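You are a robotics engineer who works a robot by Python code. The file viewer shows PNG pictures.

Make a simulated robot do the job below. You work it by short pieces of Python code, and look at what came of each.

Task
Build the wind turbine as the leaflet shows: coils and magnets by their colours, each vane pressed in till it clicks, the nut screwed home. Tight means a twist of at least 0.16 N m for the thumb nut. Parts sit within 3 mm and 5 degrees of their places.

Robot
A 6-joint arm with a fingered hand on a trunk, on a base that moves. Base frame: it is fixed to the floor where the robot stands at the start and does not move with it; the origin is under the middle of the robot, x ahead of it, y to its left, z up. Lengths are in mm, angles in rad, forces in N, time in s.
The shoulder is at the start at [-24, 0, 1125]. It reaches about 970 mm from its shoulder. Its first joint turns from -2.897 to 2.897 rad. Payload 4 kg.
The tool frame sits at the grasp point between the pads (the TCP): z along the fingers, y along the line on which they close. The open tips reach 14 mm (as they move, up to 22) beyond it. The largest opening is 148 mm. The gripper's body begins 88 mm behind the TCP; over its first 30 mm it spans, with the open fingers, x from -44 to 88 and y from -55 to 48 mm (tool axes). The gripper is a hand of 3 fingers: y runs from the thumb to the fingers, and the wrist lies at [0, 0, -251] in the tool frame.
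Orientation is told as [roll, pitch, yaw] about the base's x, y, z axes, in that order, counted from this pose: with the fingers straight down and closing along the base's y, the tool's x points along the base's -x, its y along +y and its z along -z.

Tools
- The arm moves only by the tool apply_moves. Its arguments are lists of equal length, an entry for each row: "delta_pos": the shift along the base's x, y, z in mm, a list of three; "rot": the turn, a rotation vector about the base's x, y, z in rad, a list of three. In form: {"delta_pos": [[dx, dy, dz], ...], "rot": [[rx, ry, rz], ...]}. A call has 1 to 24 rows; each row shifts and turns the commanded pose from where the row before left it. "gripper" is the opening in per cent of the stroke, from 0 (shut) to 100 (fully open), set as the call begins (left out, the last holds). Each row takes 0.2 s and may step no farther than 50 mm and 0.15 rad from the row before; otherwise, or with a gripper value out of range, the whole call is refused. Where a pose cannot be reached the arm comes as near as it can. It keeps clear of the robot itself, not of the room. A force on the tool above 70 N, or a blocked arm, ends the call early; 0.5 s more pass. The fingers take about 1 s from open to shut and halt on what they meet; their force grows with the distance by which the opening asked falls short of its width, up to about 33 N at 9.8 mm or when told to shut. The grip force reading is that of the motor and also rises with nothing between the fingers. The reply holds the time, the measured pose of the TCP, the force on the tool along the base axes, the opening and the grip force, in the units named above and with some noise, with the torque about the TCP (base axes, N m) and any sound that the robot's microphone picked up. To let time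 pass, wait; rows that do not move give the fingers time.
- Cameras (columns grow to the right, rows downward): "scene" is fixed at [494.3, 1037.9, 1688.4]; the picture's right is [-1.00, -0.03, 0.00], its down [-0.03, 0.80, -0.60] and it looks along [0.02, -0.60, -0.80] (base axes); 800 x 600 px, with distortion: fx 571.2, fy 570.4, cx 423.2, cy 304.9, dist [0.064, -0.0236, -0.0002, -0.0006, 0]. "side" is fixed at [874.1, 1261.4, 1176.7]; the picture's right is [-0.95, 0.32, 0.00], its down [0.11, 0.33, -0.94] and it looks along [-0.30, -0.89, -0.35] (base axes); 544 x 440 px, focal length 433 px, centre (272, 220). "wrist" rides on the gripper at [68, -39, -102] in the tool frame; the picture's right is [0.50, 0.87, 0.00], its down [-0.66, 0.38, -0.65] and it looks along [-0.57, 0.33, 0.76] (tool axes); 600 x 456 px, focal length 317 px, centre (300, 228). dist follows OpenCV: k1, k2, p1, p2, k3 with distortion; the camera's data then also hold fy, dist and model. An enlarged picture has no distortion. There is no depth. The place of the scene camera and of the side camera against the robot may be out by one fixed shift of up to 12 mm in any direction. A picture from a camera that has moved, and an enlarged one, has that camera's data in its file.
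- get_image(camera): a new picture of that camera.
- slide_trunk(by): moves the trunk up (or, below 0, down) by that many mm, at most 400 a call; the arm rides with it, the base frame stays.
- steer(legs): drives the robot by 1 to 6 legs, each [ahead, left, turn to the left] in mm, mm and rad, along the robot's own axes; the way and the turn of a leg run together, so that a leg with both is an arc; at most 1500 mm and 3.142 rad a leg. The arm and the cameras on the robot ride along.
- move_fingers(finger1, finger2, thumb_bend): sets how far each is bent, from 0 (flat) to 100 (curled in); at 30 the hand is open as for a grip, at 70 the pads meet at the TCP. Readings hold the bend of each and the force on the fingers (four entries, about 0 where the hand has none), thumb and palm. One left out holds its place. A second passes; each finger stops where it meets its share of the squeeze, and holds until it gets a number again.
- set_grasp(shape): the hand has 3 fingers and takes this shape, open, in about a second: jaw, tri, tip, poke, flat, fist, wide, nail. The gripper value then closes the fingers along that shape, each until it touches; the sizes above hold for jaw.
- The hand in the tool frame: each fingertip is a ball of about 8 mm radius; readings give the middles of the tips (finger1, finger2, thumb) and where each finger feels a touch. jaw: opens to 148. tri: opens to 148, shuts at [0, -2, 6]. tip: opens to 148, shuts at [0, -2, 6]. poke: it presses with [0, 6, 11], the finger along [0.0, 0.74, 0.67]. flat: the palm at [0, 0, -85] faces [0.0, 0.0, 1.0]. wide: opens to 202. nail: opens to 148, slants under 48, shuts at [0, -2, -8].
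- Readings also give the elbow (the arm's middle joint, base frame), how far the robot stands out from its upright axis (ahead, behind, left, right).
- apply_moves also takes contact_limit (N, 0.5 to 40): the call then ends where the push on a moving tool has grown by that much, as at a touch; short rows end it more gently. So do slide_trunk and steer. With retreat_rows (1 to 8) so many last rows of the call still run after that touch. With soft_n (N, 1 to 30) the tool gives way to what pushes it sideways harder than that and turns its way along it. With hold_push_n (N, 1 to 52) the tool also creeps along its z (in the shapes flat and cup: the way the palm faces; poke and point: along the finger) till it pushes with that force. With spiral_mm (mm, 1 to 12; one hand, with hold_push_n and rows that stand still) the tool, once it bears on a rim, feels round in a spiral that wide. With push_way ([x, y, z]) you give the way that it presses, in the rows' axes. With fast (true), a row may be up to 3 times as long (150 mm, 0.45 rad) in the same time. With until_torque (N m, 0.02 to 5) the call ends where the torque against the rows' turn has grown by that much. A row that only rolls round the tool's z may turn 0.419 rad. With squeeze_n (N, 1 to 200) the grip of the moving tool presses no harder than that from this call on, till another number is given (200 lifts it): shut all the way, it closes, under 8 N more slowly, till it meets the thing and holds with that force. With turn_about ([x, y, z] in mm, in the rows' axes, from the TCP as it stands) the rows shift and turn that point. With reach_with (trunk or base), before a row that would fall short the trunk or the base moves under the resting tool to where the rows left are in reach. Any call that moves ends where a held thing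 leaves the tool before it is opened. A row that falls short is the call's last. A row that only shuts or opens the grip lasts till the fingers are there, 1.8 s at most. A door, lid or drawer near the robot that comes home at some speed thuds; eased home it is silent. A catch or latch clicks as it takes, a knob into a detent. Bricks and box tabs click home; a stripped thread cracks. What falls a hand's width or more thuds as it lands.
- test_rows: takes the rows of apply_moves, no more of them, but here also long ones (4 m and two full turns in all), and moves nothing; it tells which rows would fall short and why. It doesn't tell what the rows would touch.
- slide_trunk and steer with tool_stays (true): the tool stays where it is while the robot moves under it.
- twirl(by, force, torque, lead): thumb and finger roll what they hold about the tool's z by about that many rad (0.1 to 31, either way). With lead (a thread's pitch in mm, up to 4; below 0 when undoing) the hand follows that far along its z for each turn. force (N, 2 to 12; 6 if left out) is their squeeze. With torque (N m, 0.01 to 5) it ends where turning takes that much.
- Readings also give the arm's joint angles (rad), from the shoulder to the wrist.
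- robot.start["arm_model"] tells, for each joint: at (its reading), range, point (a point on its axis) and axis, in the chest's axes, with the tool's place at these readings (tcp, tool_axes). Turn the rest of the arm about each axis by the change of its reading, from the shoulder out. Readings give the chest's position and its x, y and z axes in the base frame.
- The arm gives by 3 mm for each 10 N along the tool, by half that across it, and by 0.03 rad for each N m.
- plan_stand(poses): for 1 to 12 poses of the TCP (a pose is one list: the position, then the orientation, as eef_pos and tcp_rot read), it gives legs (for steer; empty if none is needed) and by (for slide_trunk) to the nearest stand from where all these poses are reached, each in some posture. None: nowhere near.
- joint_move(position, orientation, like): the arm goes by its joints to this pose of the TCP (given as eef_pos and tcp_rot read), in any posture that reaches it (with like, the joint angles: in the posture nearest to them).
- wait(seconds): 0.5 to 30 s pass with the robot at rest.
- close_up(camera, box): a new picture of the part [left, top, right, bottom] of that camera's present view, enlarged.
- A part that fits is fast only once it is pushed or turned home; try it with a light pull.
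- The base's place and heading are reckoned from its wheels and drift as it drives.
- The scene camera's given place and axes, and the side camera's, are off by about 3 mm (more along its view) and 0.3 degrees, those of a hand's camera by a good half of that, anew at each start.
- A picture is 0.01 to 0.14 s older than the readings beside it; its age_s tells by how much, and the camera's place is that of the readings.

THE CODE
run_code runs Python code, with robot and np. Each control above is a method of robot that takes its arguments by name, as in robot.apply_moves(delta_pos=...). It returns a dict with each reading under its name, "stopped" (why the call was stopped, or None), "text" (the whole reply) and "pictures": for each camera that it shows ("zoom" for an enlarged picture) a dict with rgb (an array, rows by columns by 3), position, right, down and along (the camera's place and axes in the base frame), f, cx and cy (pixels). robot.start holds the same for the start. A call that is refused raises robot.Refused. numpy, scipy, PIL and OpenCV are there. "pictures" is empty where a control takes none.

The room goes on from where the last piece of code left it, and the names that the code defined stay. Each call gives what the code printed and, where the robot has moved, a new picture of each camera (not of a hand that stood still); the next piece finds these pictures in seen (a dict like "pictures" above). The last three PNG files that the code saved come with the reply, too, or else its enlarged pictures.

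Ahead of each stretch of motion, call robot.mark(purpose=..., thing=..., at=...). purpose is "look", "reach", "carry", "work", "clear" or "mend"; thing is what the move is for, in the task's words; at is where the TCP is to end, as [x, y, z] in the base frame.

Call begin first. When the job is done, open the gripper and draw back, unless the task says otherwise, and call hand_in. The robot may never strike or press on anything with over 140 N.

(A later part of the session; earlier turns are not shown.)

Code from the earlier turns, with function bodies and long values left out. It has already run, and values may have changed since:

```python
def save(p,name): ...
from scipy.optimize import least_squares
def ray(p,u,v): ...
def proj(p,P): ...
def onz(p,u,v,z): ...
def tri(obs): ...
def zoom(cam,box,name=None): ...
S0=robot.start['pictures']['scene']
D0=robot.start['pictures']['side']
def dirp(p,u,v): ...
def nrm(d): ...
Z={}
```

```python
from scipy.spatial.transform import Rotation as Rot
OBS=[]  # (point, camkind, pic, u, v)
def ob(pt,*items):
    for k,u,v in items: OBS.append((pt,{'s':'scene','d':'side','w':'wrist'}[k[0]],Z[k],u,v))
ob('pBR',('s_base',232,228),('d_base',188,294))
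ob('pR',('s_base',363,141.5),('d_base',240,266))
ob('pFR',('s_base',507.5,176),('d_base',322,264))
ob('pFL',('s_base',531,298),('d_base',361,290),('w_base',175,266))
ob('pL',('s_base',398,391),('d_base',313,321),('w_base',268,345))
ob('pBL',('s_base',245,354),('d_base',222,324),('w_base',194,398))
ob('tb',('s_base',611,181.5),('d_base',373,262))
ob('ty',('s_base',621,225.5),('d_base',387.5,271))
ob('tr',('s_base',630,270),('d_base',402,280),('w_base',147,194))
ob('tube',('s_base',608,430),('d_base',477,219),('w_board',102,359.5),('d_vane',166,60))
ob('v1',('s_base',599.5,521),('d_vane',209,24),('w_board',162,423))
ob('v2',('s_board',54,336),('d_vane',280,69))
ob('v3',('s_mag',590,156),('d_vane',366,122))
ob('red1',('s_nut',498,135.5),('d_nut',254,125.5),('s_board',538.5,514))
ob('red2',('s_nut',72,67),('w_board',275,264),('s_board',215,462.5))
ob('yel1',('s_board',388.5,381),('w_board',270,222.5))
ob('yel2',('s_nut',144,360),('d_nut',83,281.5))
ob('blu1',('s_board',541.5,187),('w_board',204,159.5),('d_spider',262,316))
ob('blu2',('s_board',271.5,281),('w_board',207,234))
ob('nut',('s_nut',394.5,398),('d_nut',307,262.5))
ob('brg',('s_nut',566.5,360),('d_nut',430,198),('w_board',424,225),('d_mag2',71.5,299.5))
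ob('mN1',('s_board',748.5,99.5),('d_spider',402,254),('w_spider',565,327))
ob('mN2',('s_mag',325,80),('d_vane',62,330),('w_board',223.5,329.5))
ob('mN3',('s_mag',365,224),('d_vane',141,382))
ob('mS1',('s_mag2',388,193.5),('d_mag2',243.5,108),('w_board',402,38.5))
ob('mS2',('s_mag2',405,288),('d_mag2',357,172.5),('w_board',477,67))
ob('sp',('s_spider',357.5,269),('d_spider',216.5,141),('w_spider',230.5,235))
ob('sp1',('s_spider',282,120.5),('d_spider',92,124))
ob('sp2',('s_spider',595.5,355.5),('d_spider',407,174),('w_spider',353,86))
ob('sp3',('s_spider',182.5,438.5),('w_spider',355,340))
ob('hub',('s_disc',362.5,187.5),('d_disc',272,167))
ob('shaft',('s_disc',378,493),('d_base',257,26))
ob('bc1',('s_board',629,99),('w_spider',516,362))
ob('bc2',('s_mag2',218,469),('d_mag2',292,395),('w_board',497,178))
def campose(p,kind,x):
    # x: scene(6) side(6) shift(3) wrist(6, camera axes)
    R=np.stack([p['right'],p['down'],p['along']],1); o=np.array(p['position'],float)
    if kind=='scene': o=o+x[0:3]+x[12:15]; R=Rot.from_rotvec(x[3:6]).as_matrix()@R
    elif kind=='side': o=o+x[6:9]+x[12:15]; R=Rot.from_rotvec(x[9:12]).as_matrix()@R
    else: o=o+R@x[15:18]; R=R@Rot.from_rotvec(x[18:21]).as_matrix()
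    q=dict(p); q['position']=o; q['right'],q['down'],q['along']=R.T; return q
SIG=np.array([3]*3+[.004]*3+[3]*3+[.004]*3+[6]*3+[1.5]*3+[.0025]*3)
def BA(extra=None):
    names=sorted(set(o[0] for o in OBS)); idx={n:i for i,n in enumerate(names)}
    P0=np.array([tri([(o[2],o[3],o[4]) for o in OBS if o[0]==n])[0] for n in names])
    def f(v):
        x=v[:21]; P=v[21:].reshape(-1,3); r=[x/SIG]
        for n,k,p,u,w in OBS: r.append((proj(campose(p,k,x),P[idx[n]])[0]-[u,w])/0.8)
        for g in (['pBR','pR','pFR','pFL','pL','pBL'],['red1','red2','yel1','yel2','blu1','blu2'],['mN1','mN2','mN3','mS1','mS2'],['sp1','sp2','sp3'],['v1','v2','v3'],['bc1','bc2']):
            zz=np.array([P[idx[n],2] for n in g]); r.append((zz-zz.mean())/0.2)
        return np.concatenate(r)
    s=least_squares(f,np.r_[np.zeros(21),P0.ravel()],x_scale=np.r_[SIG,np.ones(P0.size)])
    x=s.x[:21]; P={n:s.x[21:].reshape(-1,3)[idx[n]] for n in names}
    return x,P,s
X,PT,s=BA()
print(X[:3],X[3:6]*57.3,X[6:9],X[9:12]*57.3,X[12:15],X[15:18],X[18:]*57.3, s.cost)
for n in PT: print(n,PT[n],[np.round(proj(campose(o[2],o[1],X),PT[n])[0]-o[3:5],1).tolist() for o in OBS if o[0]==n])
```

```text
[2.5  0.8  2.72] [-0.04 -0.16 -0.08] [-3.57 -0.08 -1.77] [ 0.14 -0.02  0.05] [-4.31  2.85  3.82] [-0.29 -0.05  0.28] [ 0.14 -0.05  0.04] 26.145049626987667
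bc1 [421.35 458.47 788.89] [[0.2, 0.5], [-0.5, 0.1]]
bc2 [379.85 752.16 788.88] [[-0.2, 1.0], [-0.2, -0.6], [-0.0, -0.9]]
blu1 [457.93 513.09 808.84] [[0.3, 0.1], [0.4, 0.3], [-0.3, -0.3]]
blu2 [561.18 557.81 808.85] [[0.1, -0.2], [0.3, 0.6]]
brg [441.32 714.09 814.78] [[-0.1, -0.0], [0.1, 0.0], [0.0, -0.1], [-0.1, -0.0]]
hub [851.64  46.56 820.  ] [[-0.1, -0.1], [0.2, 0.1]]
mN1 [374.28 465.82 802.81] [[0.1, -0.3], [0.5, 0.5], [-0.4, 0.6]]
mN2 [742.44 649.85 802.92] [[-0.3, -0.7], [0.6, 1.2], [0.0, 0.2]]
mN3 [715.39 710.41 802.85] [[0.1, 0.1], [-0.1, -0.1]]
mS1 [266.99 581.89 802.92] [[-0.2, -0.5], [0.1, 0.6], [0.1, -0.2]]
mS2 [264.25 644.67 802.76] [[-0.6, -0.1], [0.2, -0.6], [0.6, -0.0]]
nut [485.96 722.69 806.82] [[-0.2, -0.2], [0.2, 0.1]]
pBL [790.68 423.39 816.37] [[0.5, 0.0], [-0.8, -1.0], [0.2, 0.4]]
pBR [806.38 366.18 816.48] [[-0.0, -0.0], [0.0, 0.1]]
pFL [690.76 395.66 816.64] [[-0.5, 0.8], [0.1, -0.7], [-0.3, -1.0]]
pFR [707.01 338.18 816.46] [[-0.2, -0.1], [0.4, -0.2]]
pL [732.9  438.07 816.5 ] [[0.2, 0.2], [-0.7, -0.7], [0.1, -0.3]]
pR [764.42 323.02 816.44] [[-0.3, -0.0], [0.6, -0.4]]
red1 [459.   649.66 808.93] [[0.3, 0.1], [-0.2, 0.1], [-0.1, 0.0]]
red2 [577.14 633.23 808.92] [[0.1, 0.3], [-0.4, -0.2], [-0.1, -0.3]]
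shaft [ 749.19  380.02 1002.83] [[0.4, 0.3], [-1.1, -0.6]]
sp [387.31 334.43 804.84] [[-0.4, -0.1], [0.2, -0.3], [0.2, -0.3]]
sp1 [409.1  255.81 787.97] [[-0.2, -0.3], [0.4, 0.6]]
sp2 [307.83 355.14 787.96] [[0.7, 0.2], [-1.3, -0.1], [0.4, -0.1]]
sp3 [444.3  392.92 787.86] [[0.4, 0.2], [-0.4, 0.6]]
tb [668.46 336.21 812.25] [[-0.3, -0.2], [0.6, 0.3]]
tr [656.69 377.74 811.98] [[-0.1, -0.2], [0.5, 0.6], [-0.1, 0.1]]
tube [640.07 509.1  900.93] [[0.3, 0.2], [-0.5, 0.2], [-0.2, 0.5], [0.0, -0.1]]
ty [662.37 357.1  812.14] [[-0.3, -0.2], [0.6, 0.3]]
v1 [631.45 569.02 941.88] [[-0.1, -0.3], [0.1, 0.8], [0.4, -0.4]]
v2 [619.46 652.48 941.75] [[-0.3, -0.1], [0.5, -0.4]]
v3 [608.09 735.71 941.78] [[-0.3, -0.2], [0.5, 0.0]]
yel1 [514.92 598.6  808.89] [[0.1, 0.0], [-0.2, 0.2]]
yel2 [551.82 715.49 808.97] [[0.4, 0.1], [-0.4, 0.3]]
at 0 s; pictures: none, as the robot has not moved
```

```python
def C(k):
    p=Z[k] if isinstance(k,str) else k
    kind={'s':'scene','d':'side','w':'wrist'}[k[0]]
    return campose(p,kind,X)
def dia(k,a,b,z): return np.linalg.norm(onz(C(k),*a,z)-onz(C(k),*b,z))
print('coil',dia('s_nut',(430,137),(567,137),808.9),'hole',dia('s_nut',(475,135),(522,135),808.9))
print('brg',dia('s_nut',(506,361),(628,361),814.8),'hole',dia('s_nut',(546,360),(587,360),814.8))
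print('nut',dia('s_nut',(346,399),(444,399),806.8),'hole',dia('s_nut',(378.5,398),(411,398),806.8))
print('mag',dia('s_board',(722,100),(775,100),802.8))
print('peg',dia('s_base',(384,398),(419,398),813))
print('tube',dia('s_base',(584,430),(632,430),900.9),dia('s_base',(591,430),(625,430),900.9))
print('hub',dia('s_disc',(327,188),(400,186),820),dia('s_disc',(348,187),(378,187),820))
print('sp hub',dia('s_spider',(316,270),(400,270),804.8),dia('s_spider',(341,269),(374,269),804.8),'eye',dia('s_spider',(584.5,355),(607,355),788),dia('s_spider',(569,355),(623,355),788))
print('shaft',dia('s_disc',(373,540),(407,536),984),dia('s_disc',(365,498),(393,496),1000))
print('pin',dia('s_board',(45,338),(64,338),939))
def height(k,u,v,xy):
    o,d=ray(C(k),u,v); t=((np.array(xy)-o[:2])@d[:2])/(d[:2]@d[:2]); return (o+t*d)
sh=PT['shaft'][:2]
print('shaft foot',height('s_base',386.5,293,sh),height('d_base',276,316,sh), 'shoulder',height('d_base',259,48,sh),height('s_disc',389.5,533,sh))
print('peg foot',height('s_base',405,421,PT['pL'][:2]),height('d_base',313,345,PT['pL'][:2]))
print('hub foot',height('s_disc',377,246,PT['hub'][:2]),height('d_disc',276,228,PT['hub'][:2]))
print('vane top',height('d_vane',366,146,PT['v3'][:2]),height('d_spider',159,288,PT['v1'][:2]))
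ps=np.array([PT[n] for n in ['pBR','pR','pFR','pFL','pL','pBL']]); print(ps.mean(0),np.linalg.norm(ps[:,:2]-ps[:,:2].mean(0),axis=1),np.degrees(np.arctan2(*(ps[:,:2]-ps[:,:2].mean(0)).T[::-1])))
Sc=campose(S0,'scene',X)
for uv in [(219,160),(461,125),(655,548),(236,599),(400,590)]: print('table',onz(Sc,*uv,783))
for uv in [(356,143),(386,267),(473,251)]: print('leaf base',onz(Sc,*uv,785))
print('post',onz(Sc,251,153,783),onz(Sc,301,147,783))
print('disc',[onz(C('s_disc'),*uv,789) for uv in [(117,280),(637,225),(400,80),(350,430)]])
for n,uv in dict(b1=(324,168),r1=(447,162),b2=(501,231),r2=(430,308),b3=(303,313),r3=(251,242)).items():
    P=onz(C('s_disc'),*uv,795); d=P[:2]-PT['hub'][:2]; print(n,P,np.linalg.norm(d),np.degrees(np.arctan2(d[1],d[0])))
print('base corners',[onz(C('s_base'),*uv,798) for uv in [(111,149),(609,60),(693,455),(143,562)]])
```

```text
coil 37.48119511857713 hole 12.86327091814353
brg 31.832364318334278 hole 10.69967100834831
nut 25.637123156900945 hole 8.503611235739884
mag 21.389861648256215
peg 12.570064134599054
tube 15.393248304624175 10.903550878293803
hub 27.513499929013125 11.367845602457724
sp hub 27.711596789145386 10.889127881649502 eye 7.419097747779294 17.80582536831627
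shaft 9.494011075983554 7.72367059554809
pin 6.114008733370685
shaft foot [749.54 380.16 797.  ] [748.88 380.06 797.84] shoulder [748.25 380.15 987.99] [749.21 380.03 986.94]
peg foot [733.46 438.29 797.88] [733.41 437.98 798.58]
hub foot [851.85  46.63 790.9 ] [853.05  46.54 790.34]
vane top [607.86 735.83 929.32] [546.2  610.78 870.89]
[748.69 380.75 816.48] [59.5  59.83 59.58 59.82 59.45 59.84] [ -14.17  -74.76 -134.39  165.57  105.41   45.44]
table [1027.83  -65.12  783.  ]
table [ 438.75 -225.02  783.  ]
table [157.27 801.92 783.  ]
table [765.73 889.83 783.  ]
table [533.83 872.82 783.  ]
leaf base [ 702.48 -141.09  785.  ]
leaf base [598.48 264.53 785.  ]
leaf base [415.72 213.97 785.  ]
post [956.53 -94.7  783.  ] [ 838.01 -122.83  783.  ]
disc [array([948.78,  66.5 , 789.  ]), array([753.81,  29.65, 789.  ]), array([860.91, -53.4 , 789.  ]), array([844.74, 143.87, 789.  ])]
b1 [878.99   7.21 795.  ] 47.91263736150409 -55.2007326800513
r1 [831.42   2.29 795.  ] 48.66997195912049 -114.55084843724235
b2 [803.98  41.3  795.  ] 47.951803926201876 -173.70817148691134
r2 [824.05  84.72 795.  ] 47.0889117455201 125.87195617679552
b3 [871.5   88.85 795.  ] 46.72386212717534 64.85305879932153
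r3 [899.02  50.34 795.  ] 47.53134680044995 4.5689129961721955
base corners [array([867.36, 314.68, 798.  ]), array([678.92, 263.12, 798.  ]), array([627.49, 449.89, 798.  ]), array([816.24, 500.78, 798.  ])]
at 0 s; pictures: none, as the robot has not moved
```

```python
for uv in [(105,380),(121,192),(0,400),(110,345),(225,330),(90,33)]: print(uv,onz(Sc,*uv,0))
def ps(poses):
    r=robot.plan_stand(poses=[[float(a) for a in p] for p in poses]); print(r['text']); return r
for n in ['red1','pFL','pBR','pBL','hub','mN2','mS2']:
    print(n); ps([list(PT[n]+[0,0,0])+[0,0,0]])
print('all'); ps([list(PT[n])+[0,0,0] for n in ['red1','pFL','pBR','pBL','yel2']]+[[749,380,1050,0,0,0]])
print('all'); ps([list(PT[n])+[0,0,0] for n in ['red1','pFL','pBR','pBL','yel2','hub','mN2','mS2']]+[[749,380,1050,0,0,0]])
r=robot.test_rows(delta_pos=[[706,-40,-240]],rot=[[0,0,0]]); print(r['text'])
r=robot.test_rows(delta_pos=[[416,230,-250]],rot=[[0,0,0]]); print(r['text'])
```

```text
(105, 380) [1585.37  119.04    0.  ]
(121, 192) [1847.54 -788.16    0.  ]
(0, 400) [1887.86  199.31    0.  ]
(110, 345) [1618.98  -18.16   -0.  ]
(225, 330) [1241.38  -91.97    0.  ]
(90, 33) [ 2442.48 -2049.15     0.  ]
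red1
legs: [[150.0, 225.0, 0.0]]
by: 0.0
pFL
legs: [[225.0, 150.0, 0.0]]
by: 0.0
pBR
legs: [[300.0, 150.0, 0.0]]
by: -200.0
pBL
legs: [[300.0, 225.0, 0.0], [0.0, 0.0, 0.262]]
by: -200.0
hub
legs: [[300.0, 75.0, 0.0]]
by: -200.0
mN2
legs: [[225.0, 450.0, 0.0]]
by: -200.0
mS2
legs: [[0.0, 150.0, 0.0]]
by: 0.0
all
legs: [[300.0, 225.0, 0.0], [0.0, 0.0, 0.262]]
by: -200.0
all
legs: [[300.0, 225.0, 0.0], [0.0, 0.0, 0.262]]
by: -200.0
would fall short: row 1 (row 1: the arm is stretched; short by 173.0 mm and 0.0 rad; no clear posture reaches the last pose from here; it does with the base 300.0 mm ahead and 0.0 to the left; with reach_with the robot looks for a place from which the rows are in reach)
fingertips at the last pose, as now bent (base frame): [[679.0, 422.0, 816.0], [821.0, 422.0, 816.0], [750.0, 299.0, 816.0]]
would fall short: row 1 (row 1: the arm is stretched; short by 111.0 mm and 0.0 rad; no clear posture reaches the last pose from here; it does with the base 141.0 mm ahead and 141.0 to the left; with reach_with the robot looks for a place from which the rows are in reach)
fingertips at the last pose, as now bent (base frame): [[389.0, 692.0, 806.0], [531.0, 692.0, 806.0], [460.0, 569.0, 806.0]]
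at 0 s; pictures: scene, wrist, side
```

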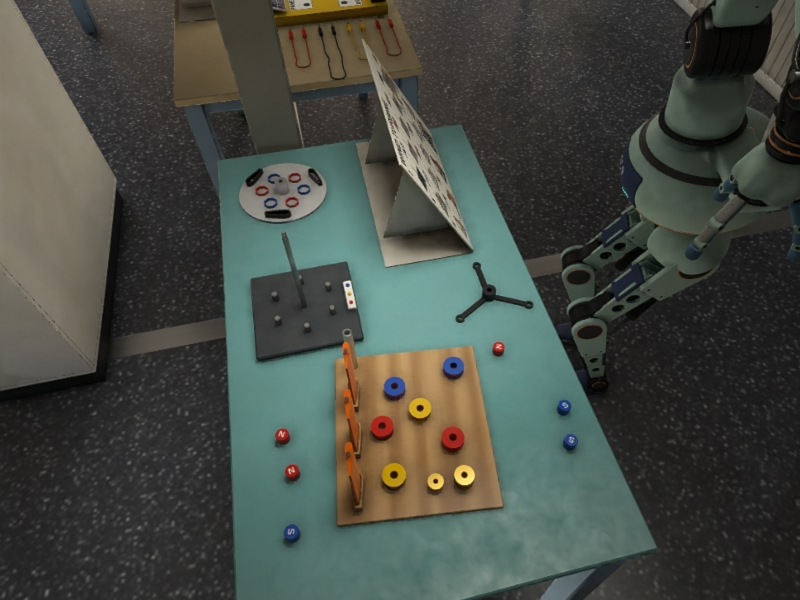

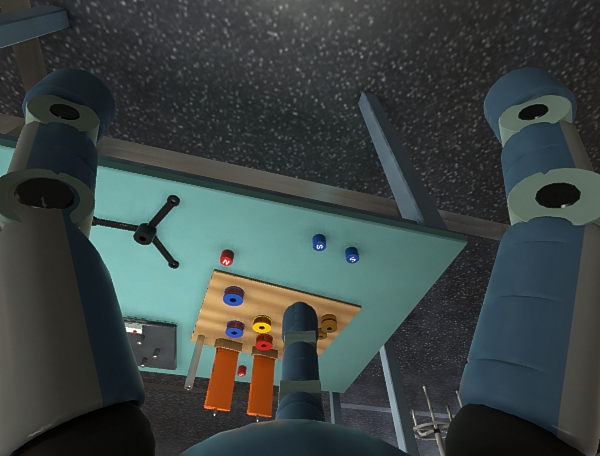

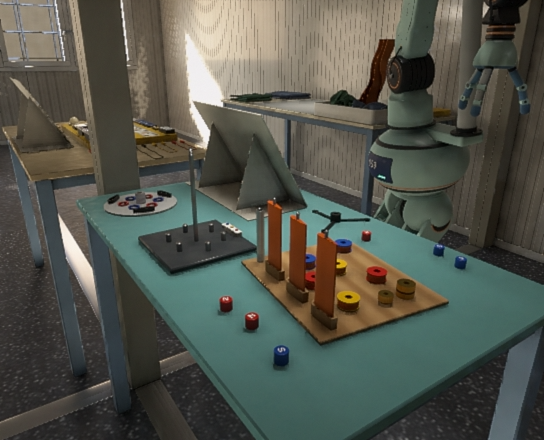

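```python
p0=np.array(robot.start['eef_pos'])
for x in [600,650,680,700,720,750,780,810,850]:
    r=robot.test_rows(delta_pos=[(np.array([x,0,815])-p0).tolist()],rot=[[0,0,-1.0]]); print(x,r['text'].split('\n')[0])
Dc=campose(D0,'side',X)
z1=zoom('scene',[540,40,800,400],'a.png'); z2=zoom('side',[340,60,544,260],'b.png')
```

```text
600 would fall short: row 1 (row 1: the arm would meet the robot's body; short by 573.0 mm and 0.768 rad; another posture of the arm reaches the last pose; with reach_with the robot looks for a place from which the rows are in reach)
650 would fall short: row 1 (row 1: the arm would meet the robot's body; short by 627.0 mm and 0.803 rad; another posture of the arm reaches the last pose; with reach_with the robot looks for a place from which the rows are in reach)
680 would fall short: row 1 (row 1: the arm would meet the robot's body; short by 658.0 mm and 0.82 rad; another posture of the arm reaches the last pose; with reach_with the robot looks for a place from which the rows are in reach)
700 would fall short: row 1 (row 1: the arm would meet the robot's body; short by 679.0 mm and 0.838 rad; no clear posture reaches the last pose from here; it does with the base 100.0 mm ahead and 0.0 to the left; it does with the tool turned by [-0.052, -0.262, 0.0] rad about the base axes; with reach_with the robot looks for a place from which the rows are in reach)
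720 would fall short: row 1 (row 1: the arm would meet the robot's body; short by 697.0 mm and 0.838 rad; no clear posture reaches the last pose from here; it does with the base 100.0 mm ahead and 0.0 to the left; it does with the tool turned by [0.279, -0.436, 0.0] rad about the base axes; with reach_with the robot looks for a place from which the rows are in reach)
750 would fall short: row 1 (row 1: the arm would meet the robot's body; short by 727.0 mm and 0.855 rad; no clear posture reaches the last pose from here; it does with the base 200.0 mm ahead and 0.0 to the left; it does with the tool turned by [-0.105, -0.506, 0.0] rad about the base axes; with reach_with the robot looks for a place from which the rows are in reach)
780 would fall short: row 1 (row 1: the arm would meet the robot's body; short by 758.0 mm and 0.855 rad; no clear posture reaches the last pose from here; it does with the base 200.0 mm ahead and 0.0 to the left; with reach_with the robot looks for a place from which the rows are in reach)
810 would fall short: row 1 (row 1: the arm would meet the robot's body; short by 788.0 mm and 0.873 rad; no clear posture reaches the last pose from here; it does with the base 200.0 mm ahead and 0.0 to the left; with reach_with the robot looks for a place from which the rows are in reach)
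850 would fall short: row 1 (row 1: the arm would meet the robot's body; short by 828.0 mm and 0.873 rad; no clear posture reaches the last pose from here; it does with the base 300.0 mm ahead and 0.0 to the left; with reach_with the robot looks for a place from which the rows are in reach)
at 0 s; pictures: scene, wrist, side, a.png, b.png
```

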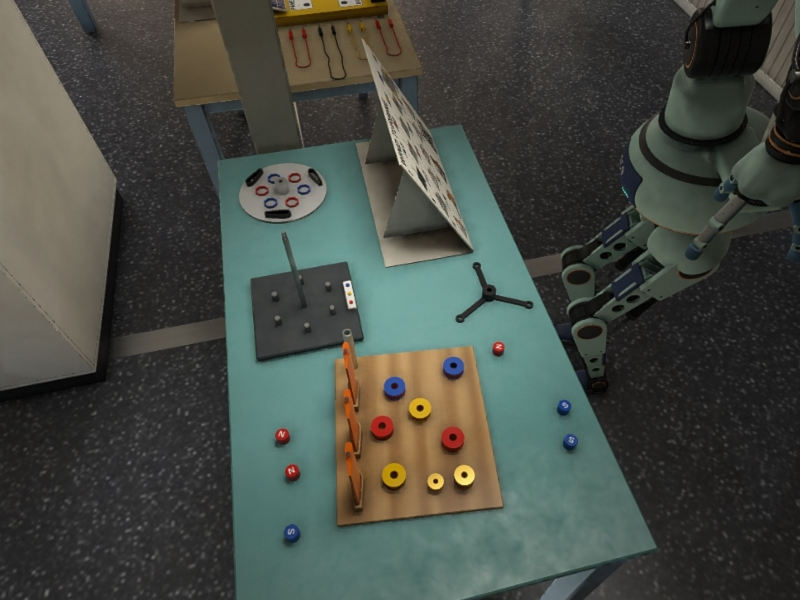

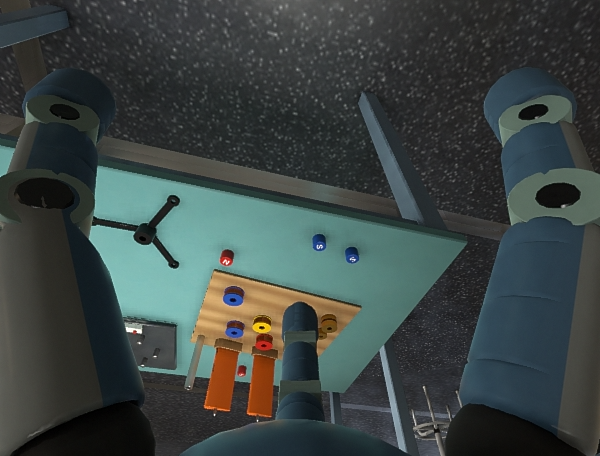

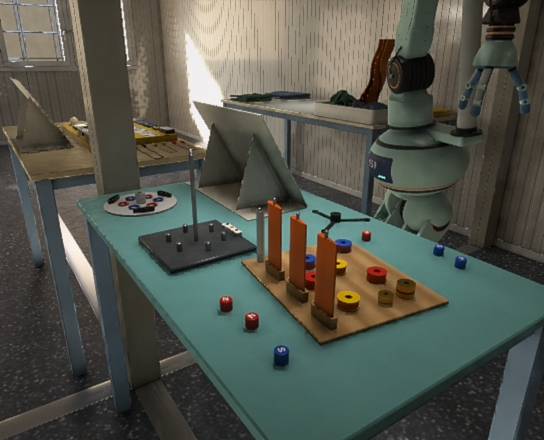

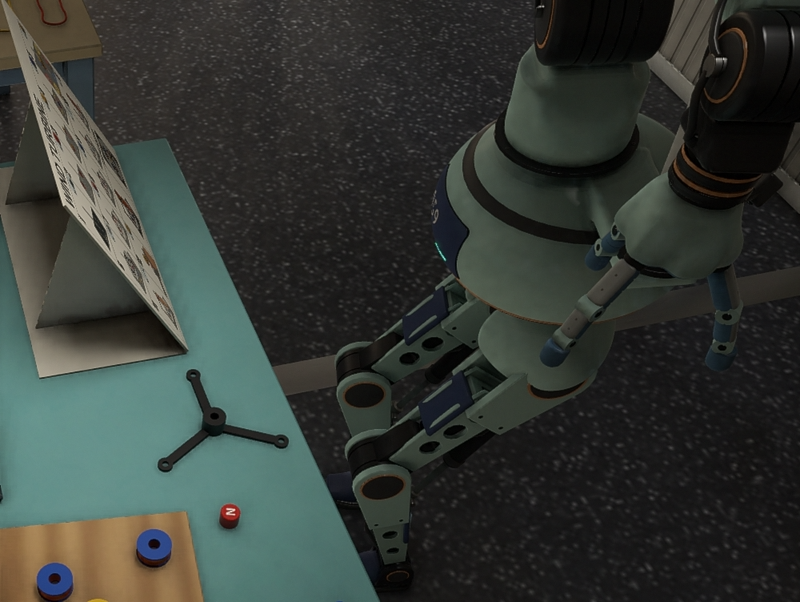

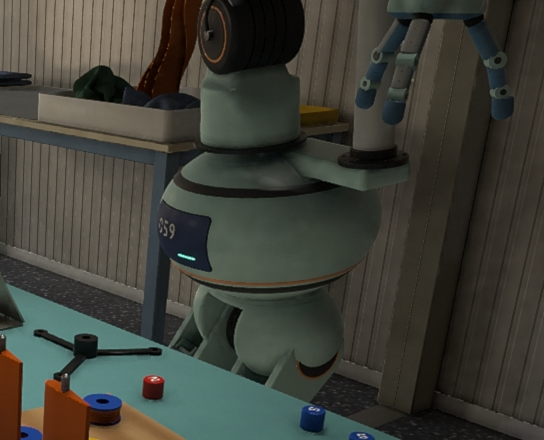

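```python
a=campose(z1,'scene',X); b=campose(z2,'side',X)
print('led',tri([(a,441,251),(b,186,257)]))
print('plate corner top',tri([(a,468,228),(b,211,215)]))
print('plate corner low',tri([(a,458,276),(b,212,271)]))
print('mast foot',onz(b,374,157,930),onz(b,374,157,960))
print('knee',[onz(a,384,487,z) for z in (300,350,400,450)])
# silhouette of the chest
for z in (760,800,840,880): print(z,onz(a,431,215,z))
am=robot.start['arm_model']
def fk(q,chest_p,chest_ax):
    T=np.eye(4); pts=[]
    for i in range(7):
        ax=np.array(am['axis'][i],float); pt=np.array(am['point'][i],float)
        pts.append(T[:3,:3]@pt+T[:3,3])
        if np.linalg.norm(ax)<.5: continue
        R=Rot.from_rotvec(ax/np.linalg.norm(ax)*(q[i]-am['at'][i])).as_matrix()
        M=np.eye(4);M[:3,:3]=R;M[:3,3]=pt-R@pt; T=T@M
    p=T[:3,:3]@np.array(am['tcp'])+T[:3,3]; R=T[:3,:3]@np.array(am['tool_axes']).T
    Cc=np.array(chest_ax).T
    return Cc@p+chest_p, Cc@R, np.array([Cc@v+chest_p for v in pts])
print(fk(robot.start['joint angles'],np.array(robot.start['chest position']),robot.start['chest axes']))
for rz in [0,-0.5,-1,0.5]:
  for tgt in [(400,420,1063),(600,0,1063),(600,200,900)]:
    r=robot.test_rows(delta_pos=[(np.array(tgt)-p0).tolist()],rot=[[0,0,rz]]); print(rz,tgt,r['text'].split('\n')[0][:200])
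```

```text
led (array([ 66.92,  30.24, 795.33]), [0.46, 0.46])
plate corner top (array([ 59.  ,  70.72, 869.51]), [1.13, 1.13])
plate corner low (array([ 44.84,  66.02, 781.57]), [1.76, 1.76])
mast foot [-267.78   21.77  930.  ] [-131.02  171.61  960.  ]
knee [array([ 37.81,  83.05, 300.  ]), array([ 54.1 , 117.41, 350.  ]), array([ 70.4 , 151.76, 400.  ]), array([ 86.7 , 186.12, 450.  ])]
760 [ 50.88 -86.38 760.  ]
800 [ 69.77 -38.12 800.  ]
840 [ 88.66  10.14 840.  ]
880 [107.56  58.39 880.  ]
(array([  43.65,  419.5 , 1062.82]), array([[-1., -0.,  0.],
       [-0.,  1.,  0.],
       [-0.,  0., -1.]]), array([[ -46.61,   -1.4 ,  959.51],
       [ -24.46,   -1.4 , 1125.53],
       [  -7.6 ,   22.04, 1234.07],
       [  34.43,  113.62, 1479.  ],
       [  41.64,  225.85, 1447.03],
       [  43.49,  419.25, 1313.43],
       [  43.53,  419.35, 1243.41]]))
0 (400, 420, 1063) every row is in reach
0 (600, 0, 1063) every row is in reach
0 (600, 200, 900) would fall short: row 1 (row 1: the arm would meet the robot's body; short by 548.0 mm and 0.0 rad; another posture of the arm reaches the last pose; with reach_with the robot looks for a place from w
-0.5 (400, 420, 1063) every row is in reach
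-0.5 (600, 0, 1063) every row is in reach
-0.5 (600, 200, 900) would fall short: row 1 (row 1: the arm would meet the robot's body; short by 548.0 mm and 0.436 rad; another posture of the arm reaches the last pose; with reach_with the robot looks for a place from
-1 (400, 420, 1063) every row is in reach
-1 (600, 0, 1063) every row is in reach
-1 (600, 200, 900) would fall short: row 1 (row 1: the arm would meet the robot's body; short by 548.0 mm and 0.873 rad; another posture of the arm reaches the last pose; with reach_with the robot looks for a place from
0.5 (400, 420, 1063) every row is in reach
0.5 (600, 0, 1063) every row is in reach
0.5 (600, 200, 900) would fall short: row 1 (row 1: the arm would meet the robot's body; short by 548.0 mm and 0.436 rad; another posture of the arm reaches the last pose; with reach_with the robot looks for a place from
at 0 s; pictures: scene, wrist, side
```

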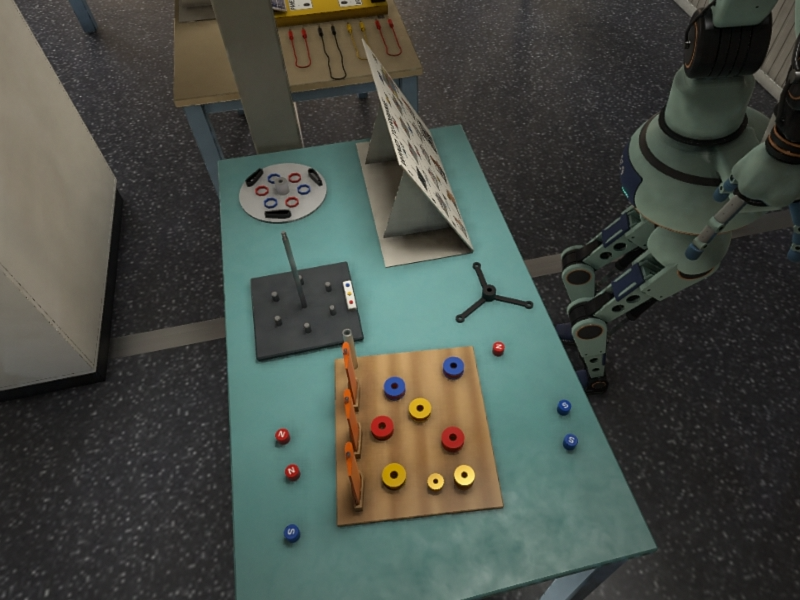

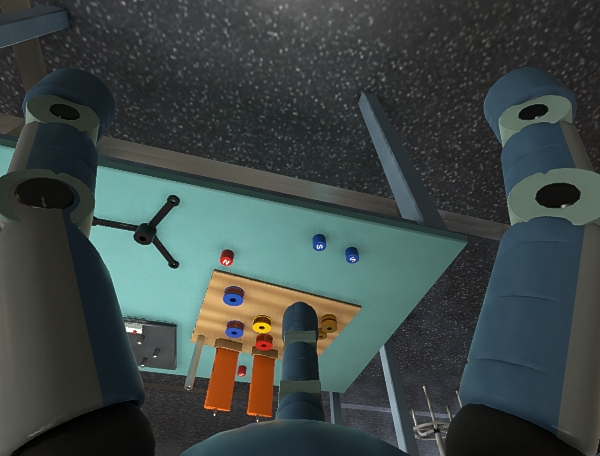

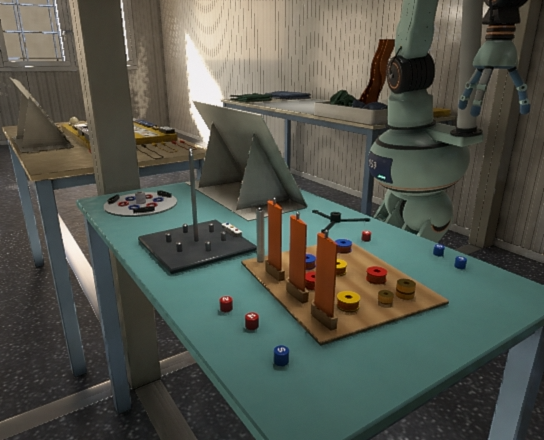

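```python
TH=np.radians(15.35); nv=np.array([np.cos(TH),np.sin(TH),0]); tv=np.array([-np.sin(TH),np.cos(TH),0])
PT['mS3']=onz(C('s_mag'),365,467,802.85)
def nt(P): return np.array([P@nv,P@tv,P[2]])
for n in PT: print(n,nt(PT[n]))
R0=np.diag([-1.,1,-1])
def Rz(a): return Rot.from_euler('z',a,degrees=True).as_matrix()
def rpy2R(r): return Rot.from_euler('xyz',r).as_matrix()@R0
def R2rpy(R): return Rot.from_matrix(R@R0).as_euler('xyz')
def tpath(p,R,wps):
    dp=[];dr=[]
    for q,Q in wps:
        dp.append((np.array(q,float)-p).tolist()); dr.append(Rot.from_matrix(Q@R.T).as_rotvec().tolist()); p=np.array(q,float);R=Q
    return robot.test_rows(delta_pos=dp,rot=dr)['text'].split('\n')[0]
st=np.array([244,300,0])
for n in ['mS1','mS2','mN1','sp','blu1','mS3','pBR']:
    q=nt(PT[n])-st+[-2,6,0]
    print(n,q,tpath(p0,R0,[((400,300,1063),Rz(-30)@R0),((q[0],q[1],1000),Rz(-60)@R0),(q,Rz(-60)@R0)])[:230])
for i in range(4):
    r=robot.get_image(camera='wrist'); print({k:r[k] for k in r if k in('eef_pos','tcp_rot')}, r['pictures']['wrist']['position'], list(r.keys()))
```

```text
bc1 [527.69 330.58 788.89]
bc2 [565.41 624.78 788.88]
blu1 [577.42 373.57 808.84]
blu2 [688.82 389.36 808.85]
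brg [614.61 571.79 814.78]
hub [ 833.59 -180.55  820.  ]
mN1 [484.23 350.13 802.81]
mN2 [887.98 430.14 802.92]
mN3 [877.93 495.69 802.85]
mS1 [411.5  490.46 802.92]
mS2 [425.48 551.72 802.76]
nut [659.93 568.27 806.82]
pBL [874.55 198.98 816.37]
pBR [874.55 139.66 816.48]
pFL [770.86 198.69 816.64]
pFR [771.31 138.96 816.46]
pL [822.72 228.43 816.5 ]
pR [822.66 109.15 816.44]
red1 [614.6  504.98 808.93]
red2 [724.18 457.87 808.92]
shaft [ 823.06  168.14 1002.83]
sp [462.02 219.98 804.84]
sp1 [462.23 138.39 787.97]
sp2 [390.85 260.98 787.96]
sp3 [532.46 261.29 787.86]
tb [733.62 147.27 812.25]
tr [733.26 190.43 811.98]
tube [752.   321.51 900.93]
ty [733.27 169.02 812.14]
v1 [759.55 381.57 941.88]
v2 [770.08 465.22 941.75]
v3 [781.15 548.5  941.78]
yel1 [655.01 440.94 808.89]
yel2 [721.54 543.89 808.97]
mS3 [887.24 589.23 802.85]
mS1 [165.5  196.46 802.92] would fall short: row 1, 2, 3 (row 1: the arm would meet the robot's body; short by 258.0 mm and 0.367 rad; another posture of the arm reaches the last pose; with reach_with the robot looks for a place from which the rows are in r
mS2 [179.48 257.72 802.76] would fall short: row 1, 2 (row 1: the arm would meet the robot's body; short by 258.0 mm and 0.367 rad; another posture of the arm reaches the last pose; with reach_with the robot looks for a place from which the rows are in reac
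mN1 [238.23  56.13 802.81] would fall short: row 1, 2, 3 (row 1: the arm would meet the robot's body; short by 258.0 mm and 0.367 rad; another posture of the arm reaches the last pose; with reach_with the robot looks for a place from which the rows are in r
sp [216.02 -74.02 804.84] would fall short: row 1, 2, 3 (row 1: the arm would meet the robot's body; short by 258.0 mm and 0.367 rad; the last pose is in reach with the trunk moved by -200.0 mm; with reach_with the robot looks for a place from which the ro
blu1 [331.42  79.57 808.84] would fall short: row 1, 2 (row 1: the arm would meet the robot's body; short by 258.0 mm and 0.367 rad; another posture of the arm reaches the last pose; with reach_with the robot looks for a place from which the rows are in reac
mS3 [641.24 295.23 802.85] would fall short: row 1, 2, 3 (row 1: the arm would meet the robot's body; short by 258.0 mm and 0.367 rad; no clear posture reaches the last pose from here; it does with the base 100.0 mm ahead and 0.0 to the left; it does with t
pBR [ 628.55 -154.34  816.48] would fall short: row 1, 2 (row 1: the arm would meet the robot's body; short by 258.0 mm and 0.367 rad; another posture of the arm reaches the last pose; with reach_with the robot looks for a place from which the rows are in reac
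{} [ -22.4  379.9 1165.1] ['stopped', 'text', 'taken', 'pictures']
{} [ -22.4  379.9 1165.1] ['stopped', 'text', 'taken', 'pictures']
{} [ -22.4  379.9 1165.1] ['stopped', 'text', 'taken', 'pictures']
{} [ -22.4  379.9 1165.1] ['stopped', 'text', 'taken', 'pictures']
at 0 s; pictures: scene, wrist, side
```

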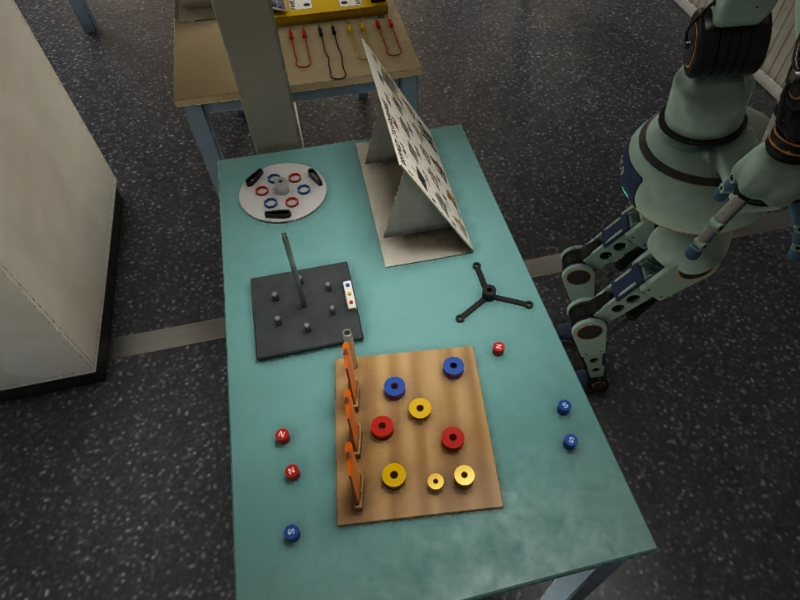

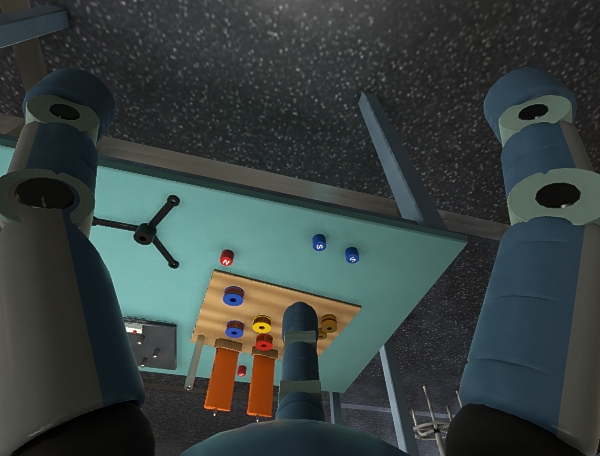

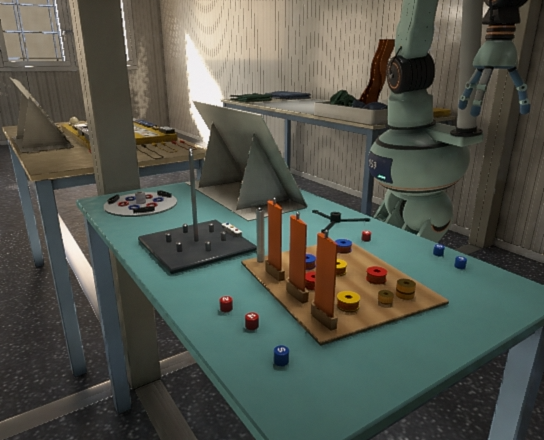

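```python
import re
def short(t):
    if 'every row' in t: return 'ok'
    m=re.search(r'row ([\d, ]+) \(row (\d+): (.*?); short by ([\d.]+) mm and ([\d.]+)',t)
    return f"rows {m.group(1)} {m.group(3)[-12:]} {m.group(4)}" if m else t[:100]
for z in (1063,950,850):
    for az in (80,70,60,50,40,20,0):
        out=[]
        for rad in (300,400,500,600):
            q=np.array([-24+rad*np.cos(np.radians(az)),rad*np.sin(np.radians(az)),z])
            out.append(short(tpath(p0,R0,[(q,R0)])))
        print(z,az,out)
```

```text
1063 80 ["rows 1 robot's body 120.0", 'ok', "rows 1 robot's body 41.0", "rows 1 robot's body 144.0"]
1063 70 ['ok', 'ok', 'ok', 'ok']
1063 60 ['ok', 'ok', 'ok', 'ok']
1063 50 ['ok', 'ok', "rows 1 robot's body 194.0", 'ok']
1063 40 ['ok', 'ok', "rows 1 robot's body 223.0", 'ok']
1063 20 ['ok', 'ok', 'ok', "rows 1 robot's body 372.0"]
1063 0 ['ok', 'ok', 'ok', 'ok']
950 80 ['ok', 'ok', "rows 1 robot's body 102.0", "rows 1 robot's body 180.0"]
950 70 ['ok', 'ok', 'ok', 'ok']
950 60 ['ok', 'ok', 'ok', 'ok']
950 50 ['ok', "rows 1 robot's body 171.0", 'ok', 'ok']
950 40 ['ok', "rows 1 robot's body 182.0", "rows 1 robot's body 280.0", 'ok']
950 20 ['ok', 'ok', "rows 1 robot's body 324.0", "rows 1 robot's body 453.0"]
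950 0 ['ok', 'ok', 'ok', 'ok']
850 80 ['ok', "rows 1 robot's body 133.0", "rows 1 robot's body 185.0", "rows 1 robot's body 244.0"]
850 70 ['ok', 'ok', 'ok', 'ok']
850 60 ['ok', 'ok', 'ok', 'ok']
850 50 ["rows 1 robot's body 200.0", 'ok', 'ok', 'ok']
850 40 ["rows 1 robot's body 207.0", "rows 1 robot's body 282.0", 'ok', 'ok']
850 20 ['ok', "rows 1 robot's body 316.0", "rows 1 robot's body 422.0", "rows 1 robot's body 515.0"]
850 0 ['rows 1 he shoulder) 226.0', 'ok', 'ok', 'ok']
at 0 s; pictures: scene, wrist, side
```

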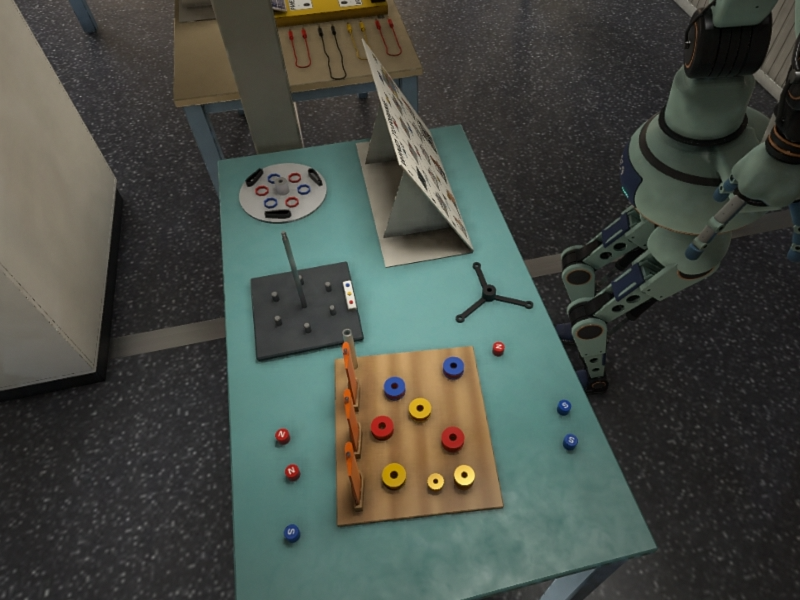

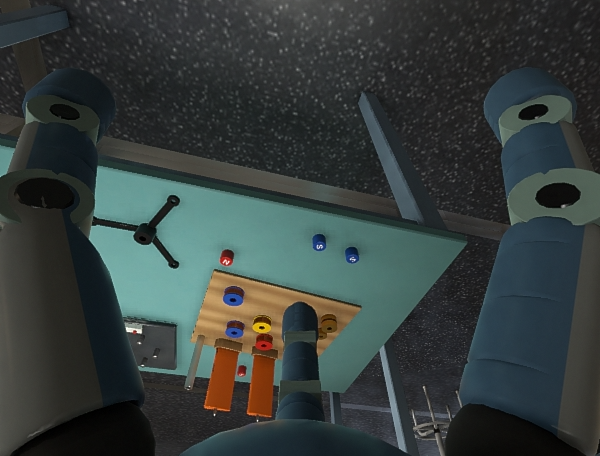

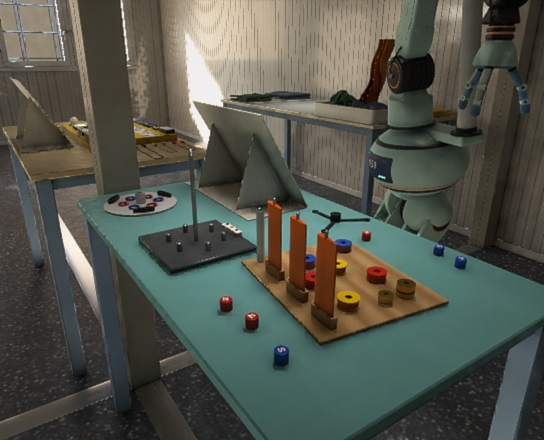

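```python
via=np.array([-24+400*np.cos(np.radians(20)),400*np.sin(np.radians(20)),1063])
for n in ['mS1','mS2','mN1','sp','blu1','red1','yel2','mN2','mN3','mS3','pBR','pBL']:
    q=nt(PT[n])-st+[-2,6,0]
    print(n,q,[short(tpath(p0,R0,[(via,R0),((q[0],q[1],950),Rz(y)@R0),(q,Rz(y)@R0)])) for y in (0,-60,-120)])
```

```text
mS1 [165.5  196.46 802.92] ['rows 3 he shoulder) 96.0', 'rows 3 he shoulder) 111.0', 'rows 3 he shoulder) 123.0']
mS2 [179.48 257.72 802.76] ['ok', 'ok', 'ok']
mN1 [238.23  56.13 802.81] ['rows 3 he shoulder) 134.0', 'rows 3 he shoulder) 145.0', 'rows 3 he shoulder) 142.0']
sp [216.02 -74.02 804.84] ['rows 2, 3 he shoulder) 36.0', 'rows 2, 3 he shoulder) 40.0', 'rows 2, 3 he shoulder) 34.0']
blu1 [331.42  79.57 808.84] ['ok', 'ok', 'ok']
red1 [368.6  210.98 808.93] ['ok', 'ok', 'ok']
yel2 [475.54 249.89 808.97] ['ok', 'ok', 'ok']
mN2 [641.98 136.14 802.92] ['ok', 'ok', 'ok']
mN3 [631.93 201.69 802.85] ['ok', 'ok', 'ok']
mS3 [641.24 295.23 802.85] ['rows 2, 3 is stretched 9.0', 'rows 2, 3 is stretched 9.0', 'rows 2, 3 is stretched 10.0']
pBR [ 628.55 -154.34  816.48] ['ok', 'ok', 'ok']
pBL [628.55 -95.02 816.37] ['ok', 'ok', 'ok']
at 0 s; pictures: scene, wrist, side
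```

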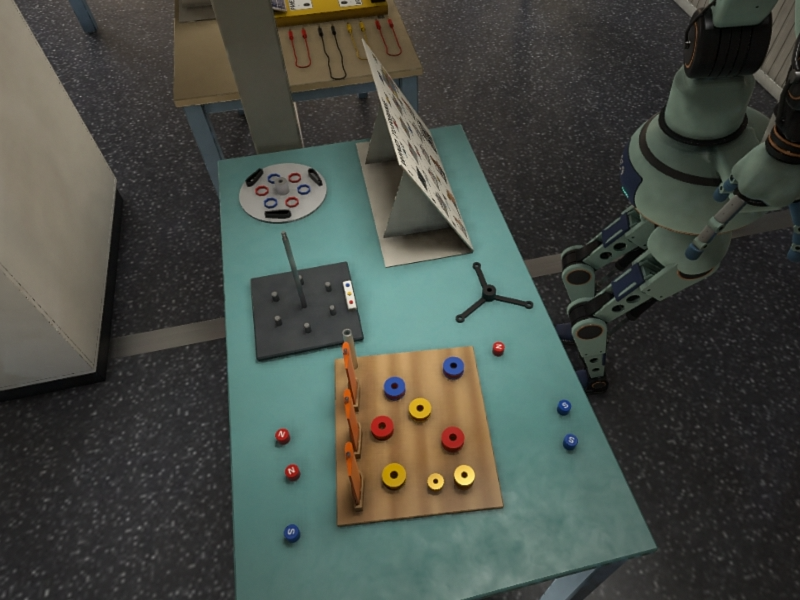

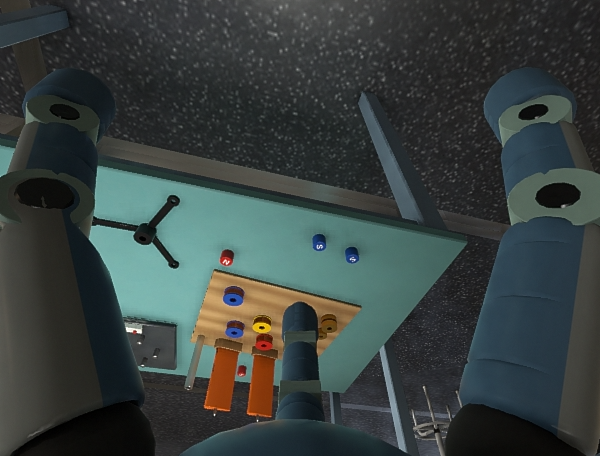

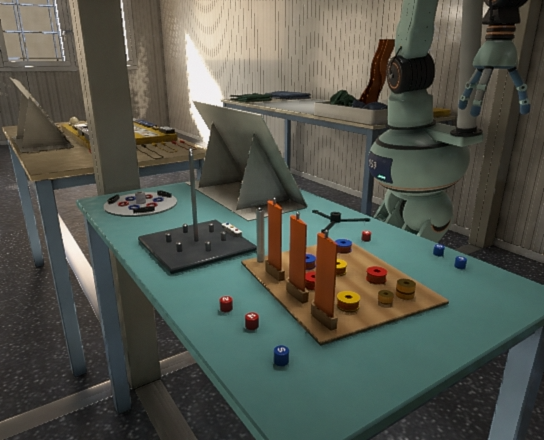

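```python
LAST=dict(robot.start)
def show(r,keys=('time_s','stopped','eef_pos','tcp_rot','wrist_force','torque','gripper_width','gripper_force','bend','finger forces','fingertips')):
    global LAST
    if 'eef_pos' in r: LAST=r
    print(' | '.join(f"{k}={r[k]}" for k in keys if k in r))
    known=set(robot.start['text'].split('\n')[i].split(':')[0] for i in range(len(robot.start['text'].split('\n'))))
    ex=[l for l in r['text'].split('\n') if l.split(':')[0] not in known]
    if ex: print('   >>',ex)
    return r
robot.mark(purpose='reach',thing='red coil',at=[459,650,815])
r=show(robot.steer(legs=[[60,305,0.267]]))
print(r['text'])
```

```text
time_s=3.3 | stopped=None | eef_pos=[-55.4, 726.8, 1062.1] | tcp_rot=[0.001, 0.001, 0.275] | wrist_force=[0.0, 0.2, 0.7] | torque=[-0.03, 0.04, -0.03] | gripper_width=147.9 | gripper_force=0.1 | bend=[30.0, 30.0, 30.0] | finger forces=[0.0, 0.1, 0.0, 0.0, 0.1, 0.1] | fingertips=[[71.6, 40.8, 6.3], [-71.4, 40.7, 5.6], [-0.4, -81.8, 5.9]]
time_s: 3.3
eef_pos: [-55.4, 726.8, 1062.1]
tcp_rot: [0.001, 0.001, 0.275]
wrist_force: [0.0, 0.2, 0.7]
torque: [-0.03, 0.04, -0.03]
gripper_width: 147.9
gripper_force: 0.1
shape: jaw
bend: [30.0, 30.0, 30.0]
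finger forces: [0.0, 0.1, 0.0, 0.0, 0.1, 0.1]
fingertips: [[71.6, 40.8, 6.3], [-71.4, 40.7, 5.6], [-0.4, -81.8, 5.9]]
joint angles: [-1.47, 0.211, 0.0, 1.957, -0.161, 0.965, -0.01]
elbow: [18.2, 430.3, 1477.0]
trunk travel left (down, up): [-275.0, 42.0]
robot x, y, heading: [15.1, 310.6, 0.28]
stands out: [260.0, 278.0, 473.0, 260.0]
chest position: [-34.9, 295.8, 1129.6]
chest axes: [[0.9539, 0.2695, -0.1325], [-0.2718, 0.9624, 0.0004], [0.1276, 0.0356, 0.9912]]
at 3 s; pictures: scene, wrist, side
```

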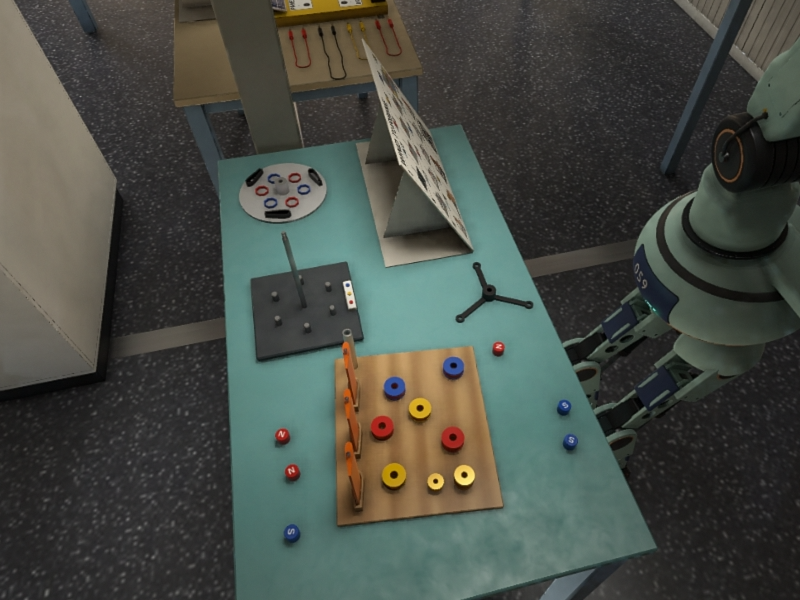

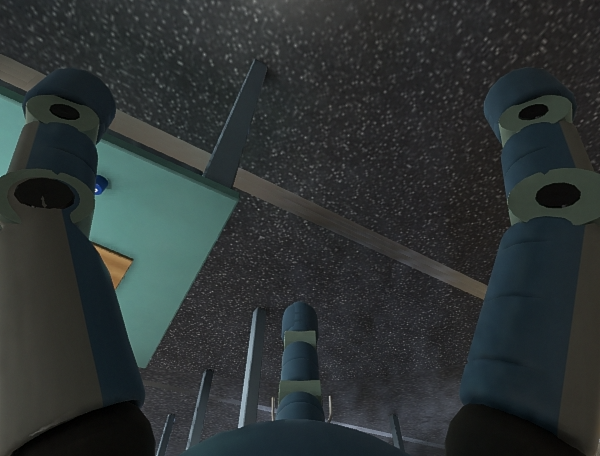

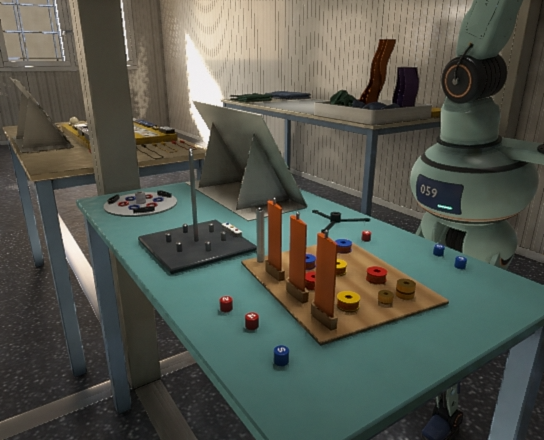

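```python
z1=zoom('scene',[560,190,760,400],'a.png'); z2=zoom('side',[390,130,544,280],'b.png')
```

```text
at 3 s; pictures: a.png, b.png
```

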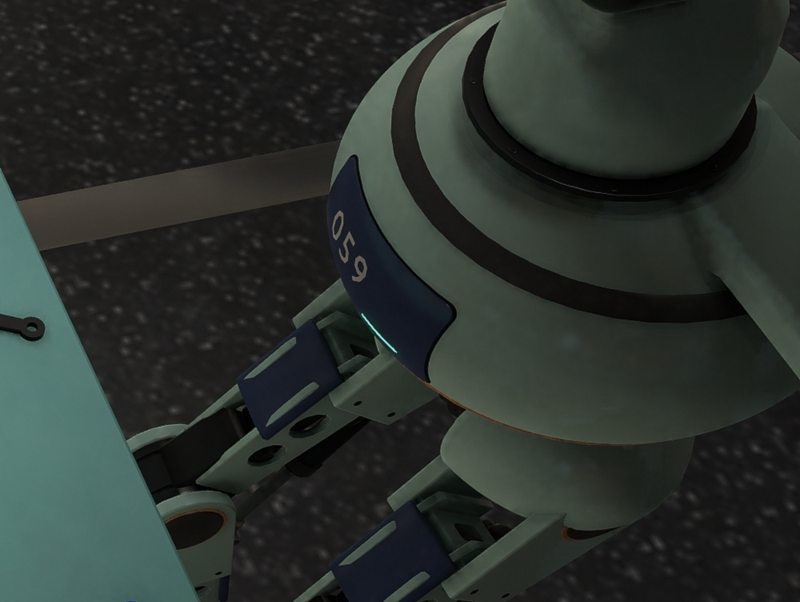

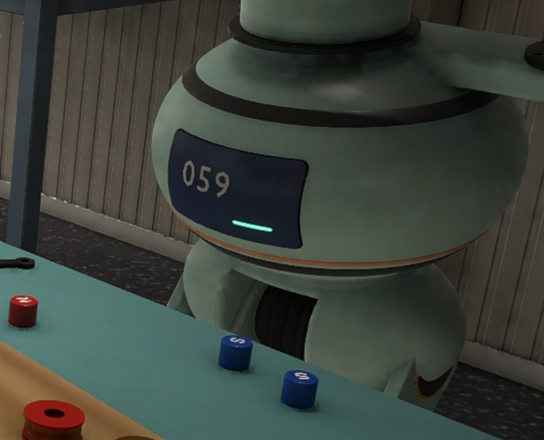

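```python
a=campose(z1,'scene',X); b=campose(z2,'side',X)
for nm,u,v in [('led',(379,333),(252,226)),('9',(361,270),(222,183)),('5',(349,247),(205,178)),('0',(338,225),(189,173)),('tl',(354,156),(180,130)),('tr',(455,309),(305,163)),('br',(428,380),(299,246))]:
    P,e=tri([(a,*u),(b,*v)]); print(nm,nt(P),e)
print(nt(onz(a,0,170,783)),nt(onz(a,198,600,783)))
```

```text
led [166.59 326.67 795.9 ] [0.21, 0.21]
9 [176.93 296.53 831.26] [0.51, 0.51]
5 [175.22 276.08 830.73] [0.21, 0.21]
0 [173.42 256.23 830.44] [0.01, 0.01]
tl [157.14 226.73 864.07] [0.88, 0.88]
tr [154.05 361.13 862.59] [0.22, 0.22]
br [144.14 362.51 782.54] [0.39, 0.39]
[362.61 113.45 783.  ] [361.5 481.  783. ]
at 3 s; pictures: none, as the robot has not moved
```

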